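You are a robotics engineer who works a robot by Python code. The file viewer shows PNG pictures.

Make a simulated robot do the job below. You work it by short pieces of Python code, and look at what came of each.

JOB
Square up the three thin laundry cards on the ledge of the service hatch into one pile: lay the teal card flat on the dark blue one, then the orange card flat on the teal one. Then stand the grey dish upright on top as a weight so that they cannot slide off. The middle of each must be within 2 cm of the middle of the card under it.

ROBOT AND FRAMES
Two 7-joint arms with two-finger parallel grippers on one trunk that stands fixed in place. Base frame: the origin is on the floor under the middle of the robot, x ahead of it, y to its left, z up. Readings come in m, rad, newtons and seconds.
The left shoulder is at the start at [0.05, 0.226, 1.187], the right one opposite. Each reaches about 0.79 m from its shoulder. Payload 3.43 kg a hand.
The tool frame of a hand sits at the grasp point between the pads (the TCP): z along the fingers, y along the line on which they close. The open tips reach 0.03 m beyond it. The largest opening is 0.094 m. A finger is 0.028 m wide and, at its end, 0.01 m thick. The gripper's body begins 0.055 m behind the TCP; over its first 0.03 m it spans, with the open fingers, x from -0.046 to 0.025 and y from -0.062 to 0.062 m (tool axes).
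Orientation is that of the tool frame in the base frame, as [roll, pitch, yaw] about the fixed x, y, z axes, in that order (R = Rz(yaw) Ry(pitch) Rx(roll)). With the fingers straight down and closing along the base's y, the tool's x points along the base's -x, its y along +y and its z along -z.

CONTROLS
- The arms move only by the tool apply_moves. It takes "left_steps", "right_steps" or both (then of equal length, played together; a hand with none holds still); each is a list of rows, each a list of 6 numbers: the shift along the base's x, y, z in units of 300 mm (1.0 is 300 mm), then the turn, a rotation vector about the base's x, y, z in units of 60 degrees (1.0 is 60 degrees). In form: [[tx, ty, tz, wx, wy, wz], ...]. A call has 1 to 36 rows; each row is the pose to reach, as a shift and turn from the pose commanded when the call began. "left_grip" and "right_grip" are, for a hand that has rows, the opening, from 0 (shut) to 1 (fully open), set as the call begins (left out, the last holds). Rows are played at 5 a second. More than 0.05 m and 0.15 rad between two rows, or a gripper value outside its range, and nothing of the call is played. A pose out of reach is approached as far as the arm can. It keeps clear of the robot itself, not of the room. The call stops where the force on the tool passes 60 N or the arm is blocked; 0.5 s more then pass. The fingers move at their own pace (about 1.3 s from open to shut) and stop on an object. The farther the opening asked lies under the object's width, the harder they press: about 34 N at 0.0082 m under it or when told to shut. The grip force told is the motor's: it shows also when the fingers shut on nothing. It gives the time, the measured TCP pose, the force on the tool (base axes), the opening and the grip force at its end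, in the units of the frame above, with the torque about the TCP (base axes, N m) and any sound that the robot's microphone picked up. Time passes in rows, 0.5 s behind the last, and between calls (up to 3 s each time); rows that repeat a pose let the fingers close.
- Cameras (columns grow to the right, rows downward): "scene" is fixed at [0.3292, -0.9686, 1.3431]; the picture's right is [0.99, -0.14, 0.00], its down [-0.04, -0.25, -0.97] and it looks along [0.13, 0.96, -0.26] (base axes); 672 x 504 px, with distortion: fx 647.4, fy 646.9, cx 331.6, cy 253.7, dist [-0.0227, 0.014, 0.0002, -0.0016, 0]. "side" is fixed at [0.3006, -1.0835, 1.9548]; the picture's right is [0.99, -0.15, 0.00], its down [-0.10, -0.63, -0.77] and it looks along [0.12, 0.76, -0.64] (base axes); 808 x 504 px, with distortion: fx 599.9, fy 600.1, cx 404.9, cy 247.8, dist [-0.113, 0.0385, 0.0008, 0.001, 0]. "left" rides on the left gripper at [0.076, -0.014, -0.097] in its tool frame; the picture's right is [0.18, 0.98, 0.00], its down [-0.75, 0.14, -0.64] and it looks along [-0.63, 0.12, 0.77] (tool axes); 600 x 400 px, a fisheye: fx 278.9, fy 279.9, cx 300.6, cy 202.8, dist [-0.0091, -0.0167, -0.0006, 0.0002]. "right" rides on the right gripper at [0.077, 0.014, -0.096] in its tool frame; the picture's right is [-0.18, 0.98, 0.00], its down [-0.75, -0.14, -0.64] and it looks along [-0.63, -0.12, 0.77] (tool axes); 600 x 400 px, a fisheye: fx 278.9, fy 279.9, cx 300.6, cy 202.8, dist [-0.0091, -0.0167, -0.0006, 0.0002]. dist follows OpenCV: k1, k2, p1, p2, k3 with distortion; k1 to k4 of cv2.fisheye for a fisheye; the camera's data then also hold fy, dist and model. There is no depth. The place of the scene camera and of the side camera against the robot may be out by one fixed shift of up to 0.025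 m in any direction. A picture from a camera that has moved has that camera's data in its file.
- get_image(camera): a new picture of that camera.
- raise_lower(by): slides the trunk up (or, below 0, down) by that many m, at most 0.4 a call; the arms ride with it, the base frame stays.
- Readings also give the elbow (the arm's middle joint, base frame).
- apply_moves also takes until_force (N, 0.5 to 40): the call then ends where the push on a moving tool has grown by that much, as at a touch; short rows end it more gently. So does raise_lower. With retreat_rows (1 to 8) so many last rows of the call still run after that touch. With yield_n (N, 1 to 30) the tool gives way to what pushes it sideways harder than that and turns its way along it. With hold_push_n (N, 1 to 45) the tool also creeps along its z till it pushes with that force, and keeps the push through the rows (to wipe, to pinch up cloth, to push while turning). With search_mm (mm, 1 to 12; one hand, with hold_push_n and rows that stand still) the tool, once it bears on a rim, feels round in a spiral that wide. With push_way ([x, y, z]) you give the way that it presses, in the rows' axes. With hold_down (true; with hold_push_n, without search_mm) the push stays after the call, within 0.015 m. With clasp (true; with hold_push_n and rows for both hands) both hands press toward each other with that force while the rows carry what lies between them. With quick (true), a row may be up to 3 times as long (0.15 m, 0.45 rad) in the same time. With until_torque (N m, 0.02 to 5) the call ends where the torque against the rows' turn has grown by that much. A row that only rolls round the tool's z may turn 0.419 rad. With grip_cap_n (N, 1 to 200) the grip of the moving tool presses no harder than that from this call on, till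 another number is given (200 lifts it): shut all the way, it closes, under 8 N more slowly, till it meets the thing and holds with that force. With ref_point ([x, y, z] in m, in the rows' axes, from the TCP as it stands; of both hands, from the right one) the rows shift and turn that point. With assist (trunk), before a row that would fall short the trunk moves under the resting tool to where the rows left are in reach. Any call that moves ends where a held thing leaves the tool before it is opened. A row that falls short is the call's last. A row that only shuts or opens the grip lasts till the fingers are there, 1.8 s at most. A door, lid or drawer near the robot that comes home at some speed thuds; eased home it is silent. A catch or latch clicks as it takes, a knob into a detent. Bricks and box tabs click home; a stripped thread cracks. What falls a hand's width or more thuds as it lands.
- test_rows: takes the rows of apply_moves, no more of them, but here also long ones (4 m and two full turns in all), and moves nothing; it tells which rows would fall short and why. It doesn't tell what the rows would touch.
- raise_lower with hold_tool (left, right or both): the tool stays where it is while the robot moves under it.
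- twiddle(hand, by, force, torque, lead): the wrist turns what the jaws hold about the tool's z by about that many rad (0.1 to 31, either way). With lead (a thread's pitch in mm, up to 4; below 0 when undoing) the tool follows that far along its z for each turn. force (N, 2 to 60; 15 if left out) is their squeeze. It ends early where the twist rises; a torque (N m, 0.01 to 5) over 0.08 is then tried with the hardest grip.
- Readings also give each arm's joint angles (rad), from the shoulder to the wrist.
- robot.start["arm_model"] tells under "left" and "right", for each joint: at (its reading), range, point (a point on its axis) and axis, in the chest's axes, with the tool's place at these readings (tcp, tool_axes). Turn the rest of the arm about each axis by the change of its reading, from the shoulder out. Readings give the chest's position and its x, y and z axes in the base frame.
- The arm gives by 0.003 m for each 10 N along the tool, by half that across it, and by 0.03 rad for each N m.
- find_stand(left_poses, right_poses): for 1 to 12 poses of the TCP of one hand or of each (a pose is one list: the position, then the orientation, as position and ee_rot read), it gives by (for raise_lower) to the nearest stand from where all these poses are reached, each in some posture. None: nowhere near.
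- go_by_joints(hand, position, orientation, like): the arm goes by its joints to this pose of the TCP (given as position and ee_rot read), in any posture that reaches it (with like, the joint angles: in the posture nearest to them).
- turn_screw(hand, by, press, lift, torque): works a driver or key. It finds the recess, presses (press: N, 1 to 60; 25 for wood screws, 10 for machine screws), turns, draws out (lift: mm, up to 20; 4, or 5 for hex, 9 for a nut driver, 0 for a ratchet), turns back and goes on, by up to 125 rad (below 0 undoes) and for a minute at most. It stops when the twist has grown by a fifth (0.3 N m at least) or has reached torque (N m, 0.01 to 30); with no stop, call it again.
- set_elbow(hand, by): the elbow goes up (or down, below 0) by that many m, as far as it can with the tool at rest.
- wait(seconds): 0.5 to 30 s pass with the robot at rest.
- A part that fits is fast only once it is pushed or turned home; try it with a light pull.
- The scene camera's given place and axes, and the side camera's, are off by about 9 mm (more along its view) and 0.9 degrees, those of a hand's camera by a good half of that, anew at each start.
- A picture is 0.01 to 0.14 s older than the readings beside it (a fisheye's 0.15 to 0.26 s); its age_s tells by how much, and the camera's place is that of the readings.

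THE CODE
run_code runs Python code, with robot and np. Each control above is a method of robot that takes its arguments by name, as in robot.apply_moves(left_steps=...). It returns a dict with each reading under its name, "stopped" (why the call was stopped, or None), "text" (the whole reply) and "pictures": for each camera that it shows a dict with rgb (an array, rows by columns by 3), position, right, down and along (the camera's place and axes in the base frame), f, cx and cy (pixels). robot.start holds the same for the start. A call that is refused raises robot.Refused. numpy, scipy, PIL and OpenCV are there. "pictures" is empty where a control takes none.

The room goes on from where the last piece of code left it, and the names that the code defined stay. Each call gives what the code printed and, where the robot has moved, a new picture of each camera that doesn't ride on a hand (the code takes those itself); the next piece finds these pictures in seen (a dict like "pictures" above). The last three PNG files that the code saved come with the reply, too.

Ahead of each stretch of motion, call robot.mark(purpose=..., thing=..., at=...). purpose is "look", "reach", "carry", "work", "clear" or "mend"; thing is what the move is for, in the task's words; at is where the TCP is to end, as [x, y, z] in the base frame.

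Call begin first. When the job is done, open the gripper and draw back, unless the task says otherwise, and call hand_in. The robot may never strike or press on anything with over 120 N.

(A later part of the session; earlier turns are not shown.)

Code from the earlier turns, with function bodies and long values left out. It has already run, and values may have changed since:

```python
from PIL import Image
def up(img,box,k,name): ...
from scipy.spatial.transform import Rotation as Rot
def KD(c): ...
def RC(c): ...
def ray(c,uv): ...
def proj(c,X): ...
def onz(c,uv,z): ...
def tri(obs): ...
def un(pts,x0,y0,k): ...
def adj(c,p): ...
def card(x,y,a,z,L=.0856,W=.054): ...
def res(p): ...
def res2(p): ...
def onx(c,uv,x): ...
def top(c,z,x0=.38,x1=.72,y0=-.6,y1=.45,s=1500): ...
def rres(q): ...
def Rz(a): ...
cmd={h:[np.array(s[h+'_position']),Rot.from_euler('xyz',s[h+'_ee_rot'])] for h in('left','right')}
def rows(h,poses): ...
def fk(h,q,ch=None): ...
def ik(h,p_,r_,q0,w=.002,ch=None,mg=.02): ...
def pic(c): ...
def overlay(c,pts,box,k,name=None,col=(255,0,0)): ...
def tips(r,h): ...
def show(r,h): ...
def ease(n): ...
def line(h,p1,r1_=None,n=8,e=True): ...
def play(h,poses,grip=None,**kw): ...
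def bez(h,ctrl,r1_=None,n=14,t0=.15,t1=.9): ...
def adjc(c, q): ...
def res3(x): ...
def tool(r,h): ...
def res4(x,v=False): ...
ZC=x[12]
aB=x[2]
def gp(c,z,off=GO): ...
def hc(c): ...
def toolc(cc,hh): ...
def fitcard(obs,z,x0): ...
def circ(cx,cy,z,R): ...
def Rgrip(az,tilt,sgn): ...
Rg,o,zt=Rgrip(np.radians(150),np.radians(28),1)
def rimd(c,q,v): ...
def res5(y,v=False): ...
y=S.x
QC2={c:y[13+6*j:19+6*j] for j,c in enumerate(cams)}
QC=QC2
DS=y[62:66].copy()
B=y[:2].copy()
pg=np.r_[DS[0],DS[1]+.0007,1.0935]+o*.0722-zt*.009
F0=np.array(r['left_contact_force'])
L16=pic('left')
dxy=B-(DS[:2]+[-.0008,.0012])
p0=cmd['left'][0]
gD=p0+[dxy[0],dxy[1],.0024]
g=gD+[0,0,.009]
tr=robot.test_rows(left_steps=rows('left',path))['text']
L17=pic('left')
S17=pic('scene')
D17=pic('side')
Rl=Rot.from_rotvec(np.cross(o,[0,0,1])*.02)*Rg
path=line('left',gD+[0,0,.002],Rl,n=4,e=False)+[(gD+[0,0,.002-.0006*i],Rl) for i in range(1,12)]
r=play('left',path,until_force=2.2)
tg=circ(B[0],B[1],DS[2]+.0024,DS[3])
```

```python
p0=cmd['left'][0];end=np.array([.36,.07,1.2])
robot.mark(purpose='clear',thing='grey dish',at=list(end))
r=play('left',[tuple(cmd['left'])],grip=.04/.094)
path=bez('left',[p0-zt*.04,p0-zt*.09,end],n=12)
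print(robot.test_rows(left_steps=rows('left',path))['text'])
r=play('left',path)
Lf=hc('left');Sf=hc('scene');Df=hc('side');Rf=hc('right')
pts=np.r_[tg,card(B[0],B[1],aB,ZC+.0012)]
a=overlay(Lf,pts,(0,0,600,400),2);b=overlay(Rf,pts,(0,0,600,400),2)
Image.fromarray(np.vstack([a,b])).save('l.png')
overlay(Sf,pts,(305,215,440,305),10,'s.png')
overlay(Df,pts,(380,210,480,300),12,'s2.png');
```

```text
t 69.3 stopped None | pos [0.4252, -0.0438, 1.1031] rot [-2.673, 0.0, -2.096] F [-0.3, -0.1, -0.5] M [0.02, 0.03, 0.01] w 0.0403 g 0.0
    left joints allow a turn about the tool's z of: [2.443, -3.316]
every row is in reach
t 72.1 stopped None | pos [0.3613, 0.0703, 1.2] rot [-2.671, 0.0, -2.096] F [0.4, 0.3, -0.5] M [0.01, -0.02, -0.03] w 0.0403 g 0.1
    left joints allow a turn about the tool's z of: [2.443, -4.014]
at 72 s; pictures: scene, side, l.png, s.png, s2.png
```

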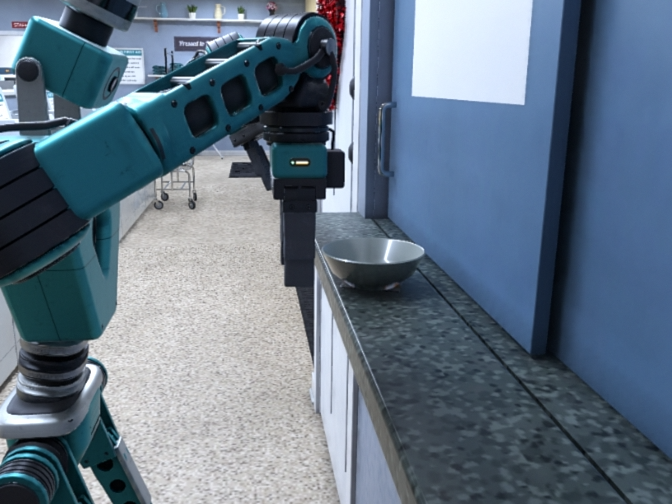

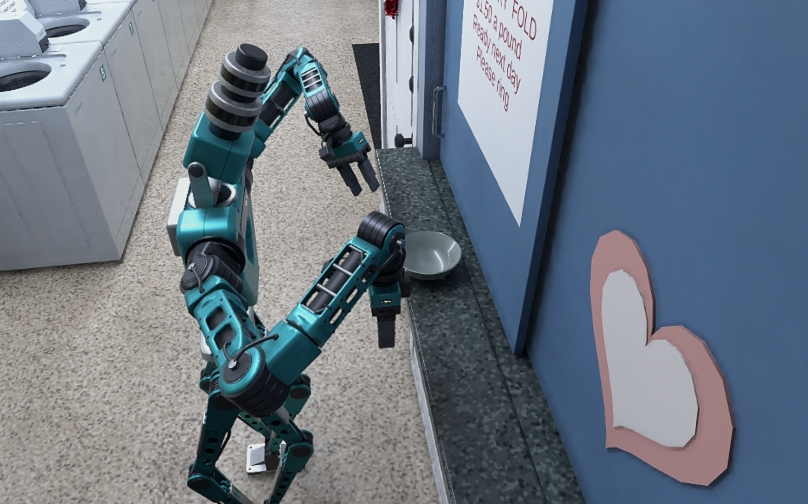

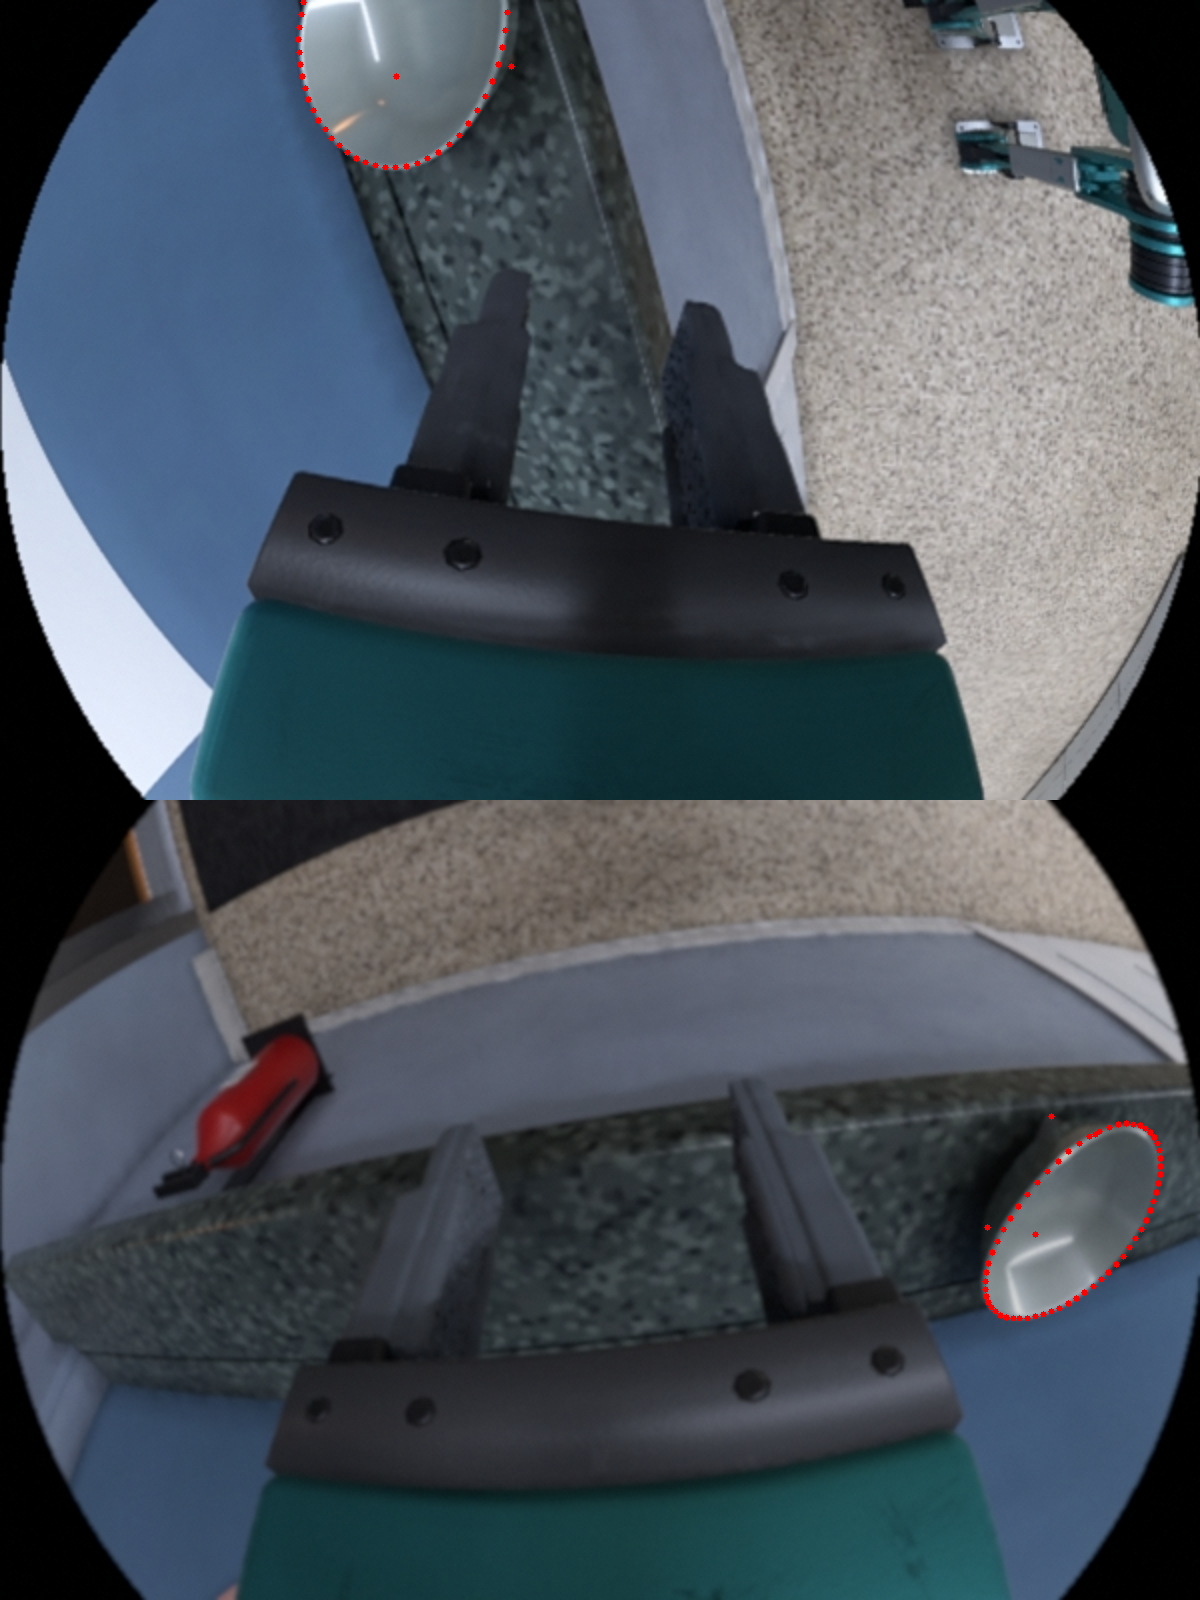

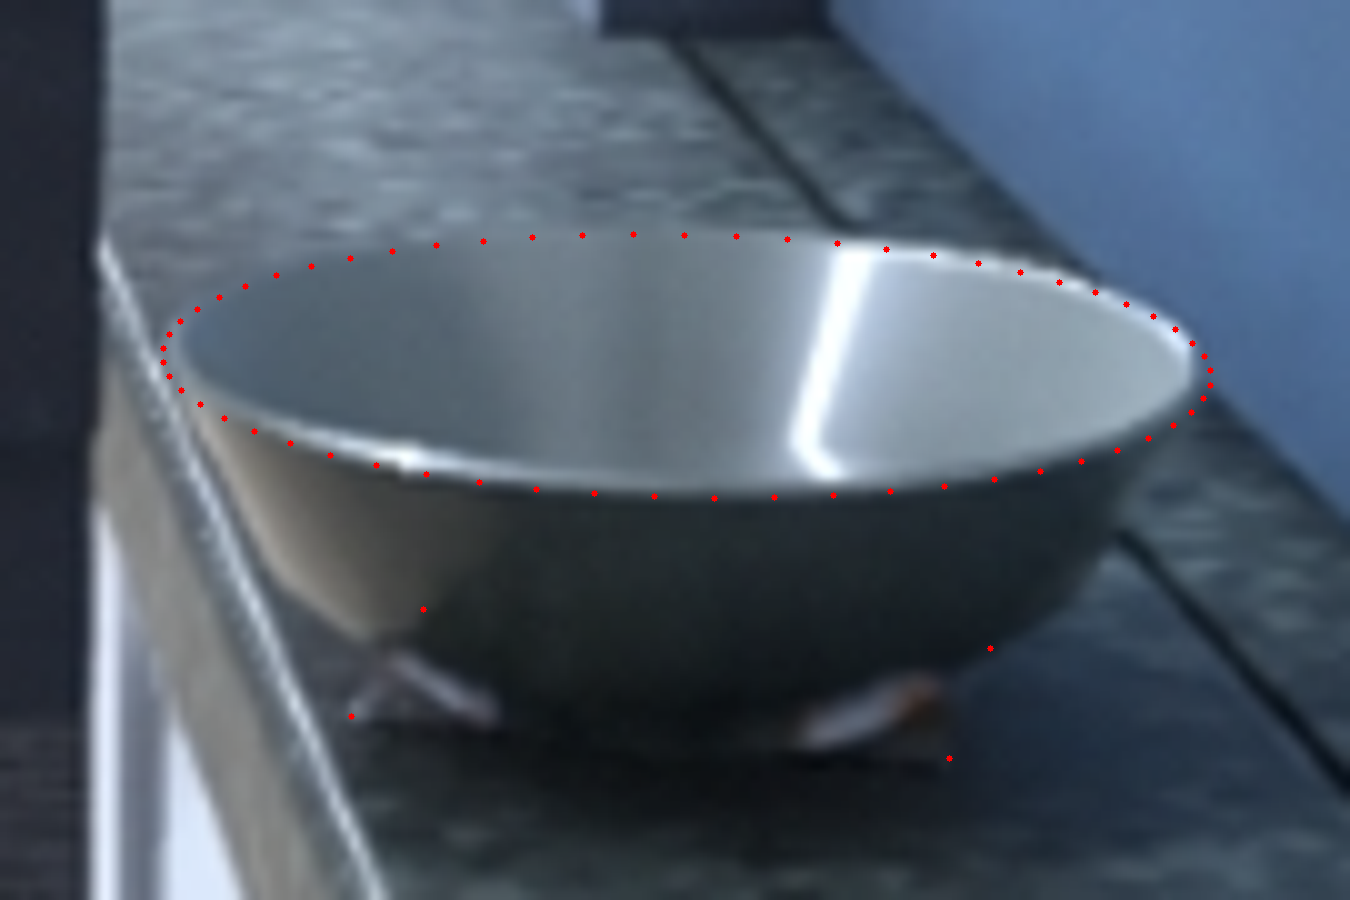

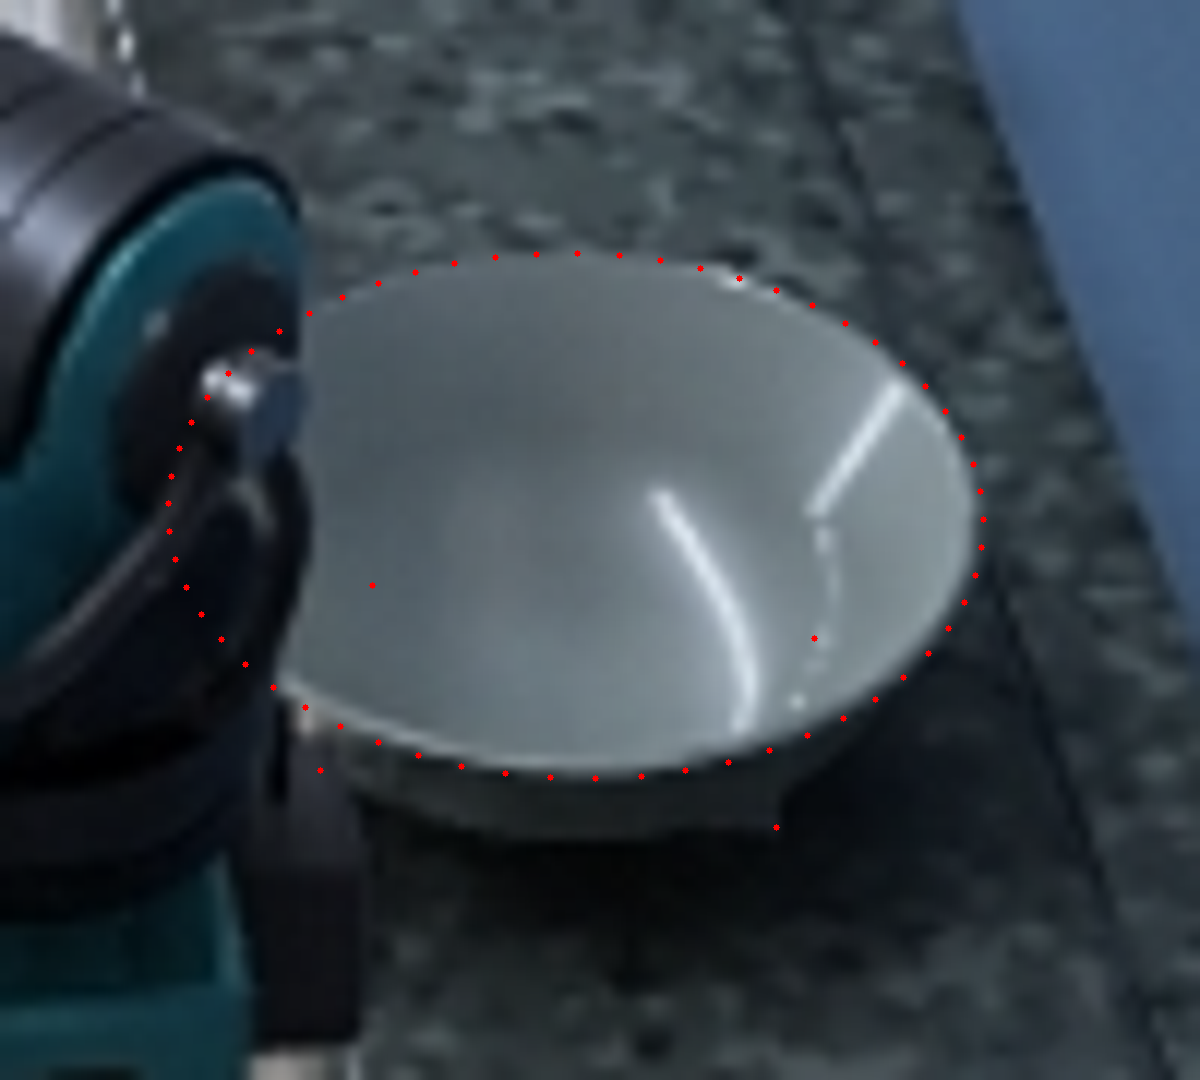

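Request:
hand_in()

```text
Handed in.
```

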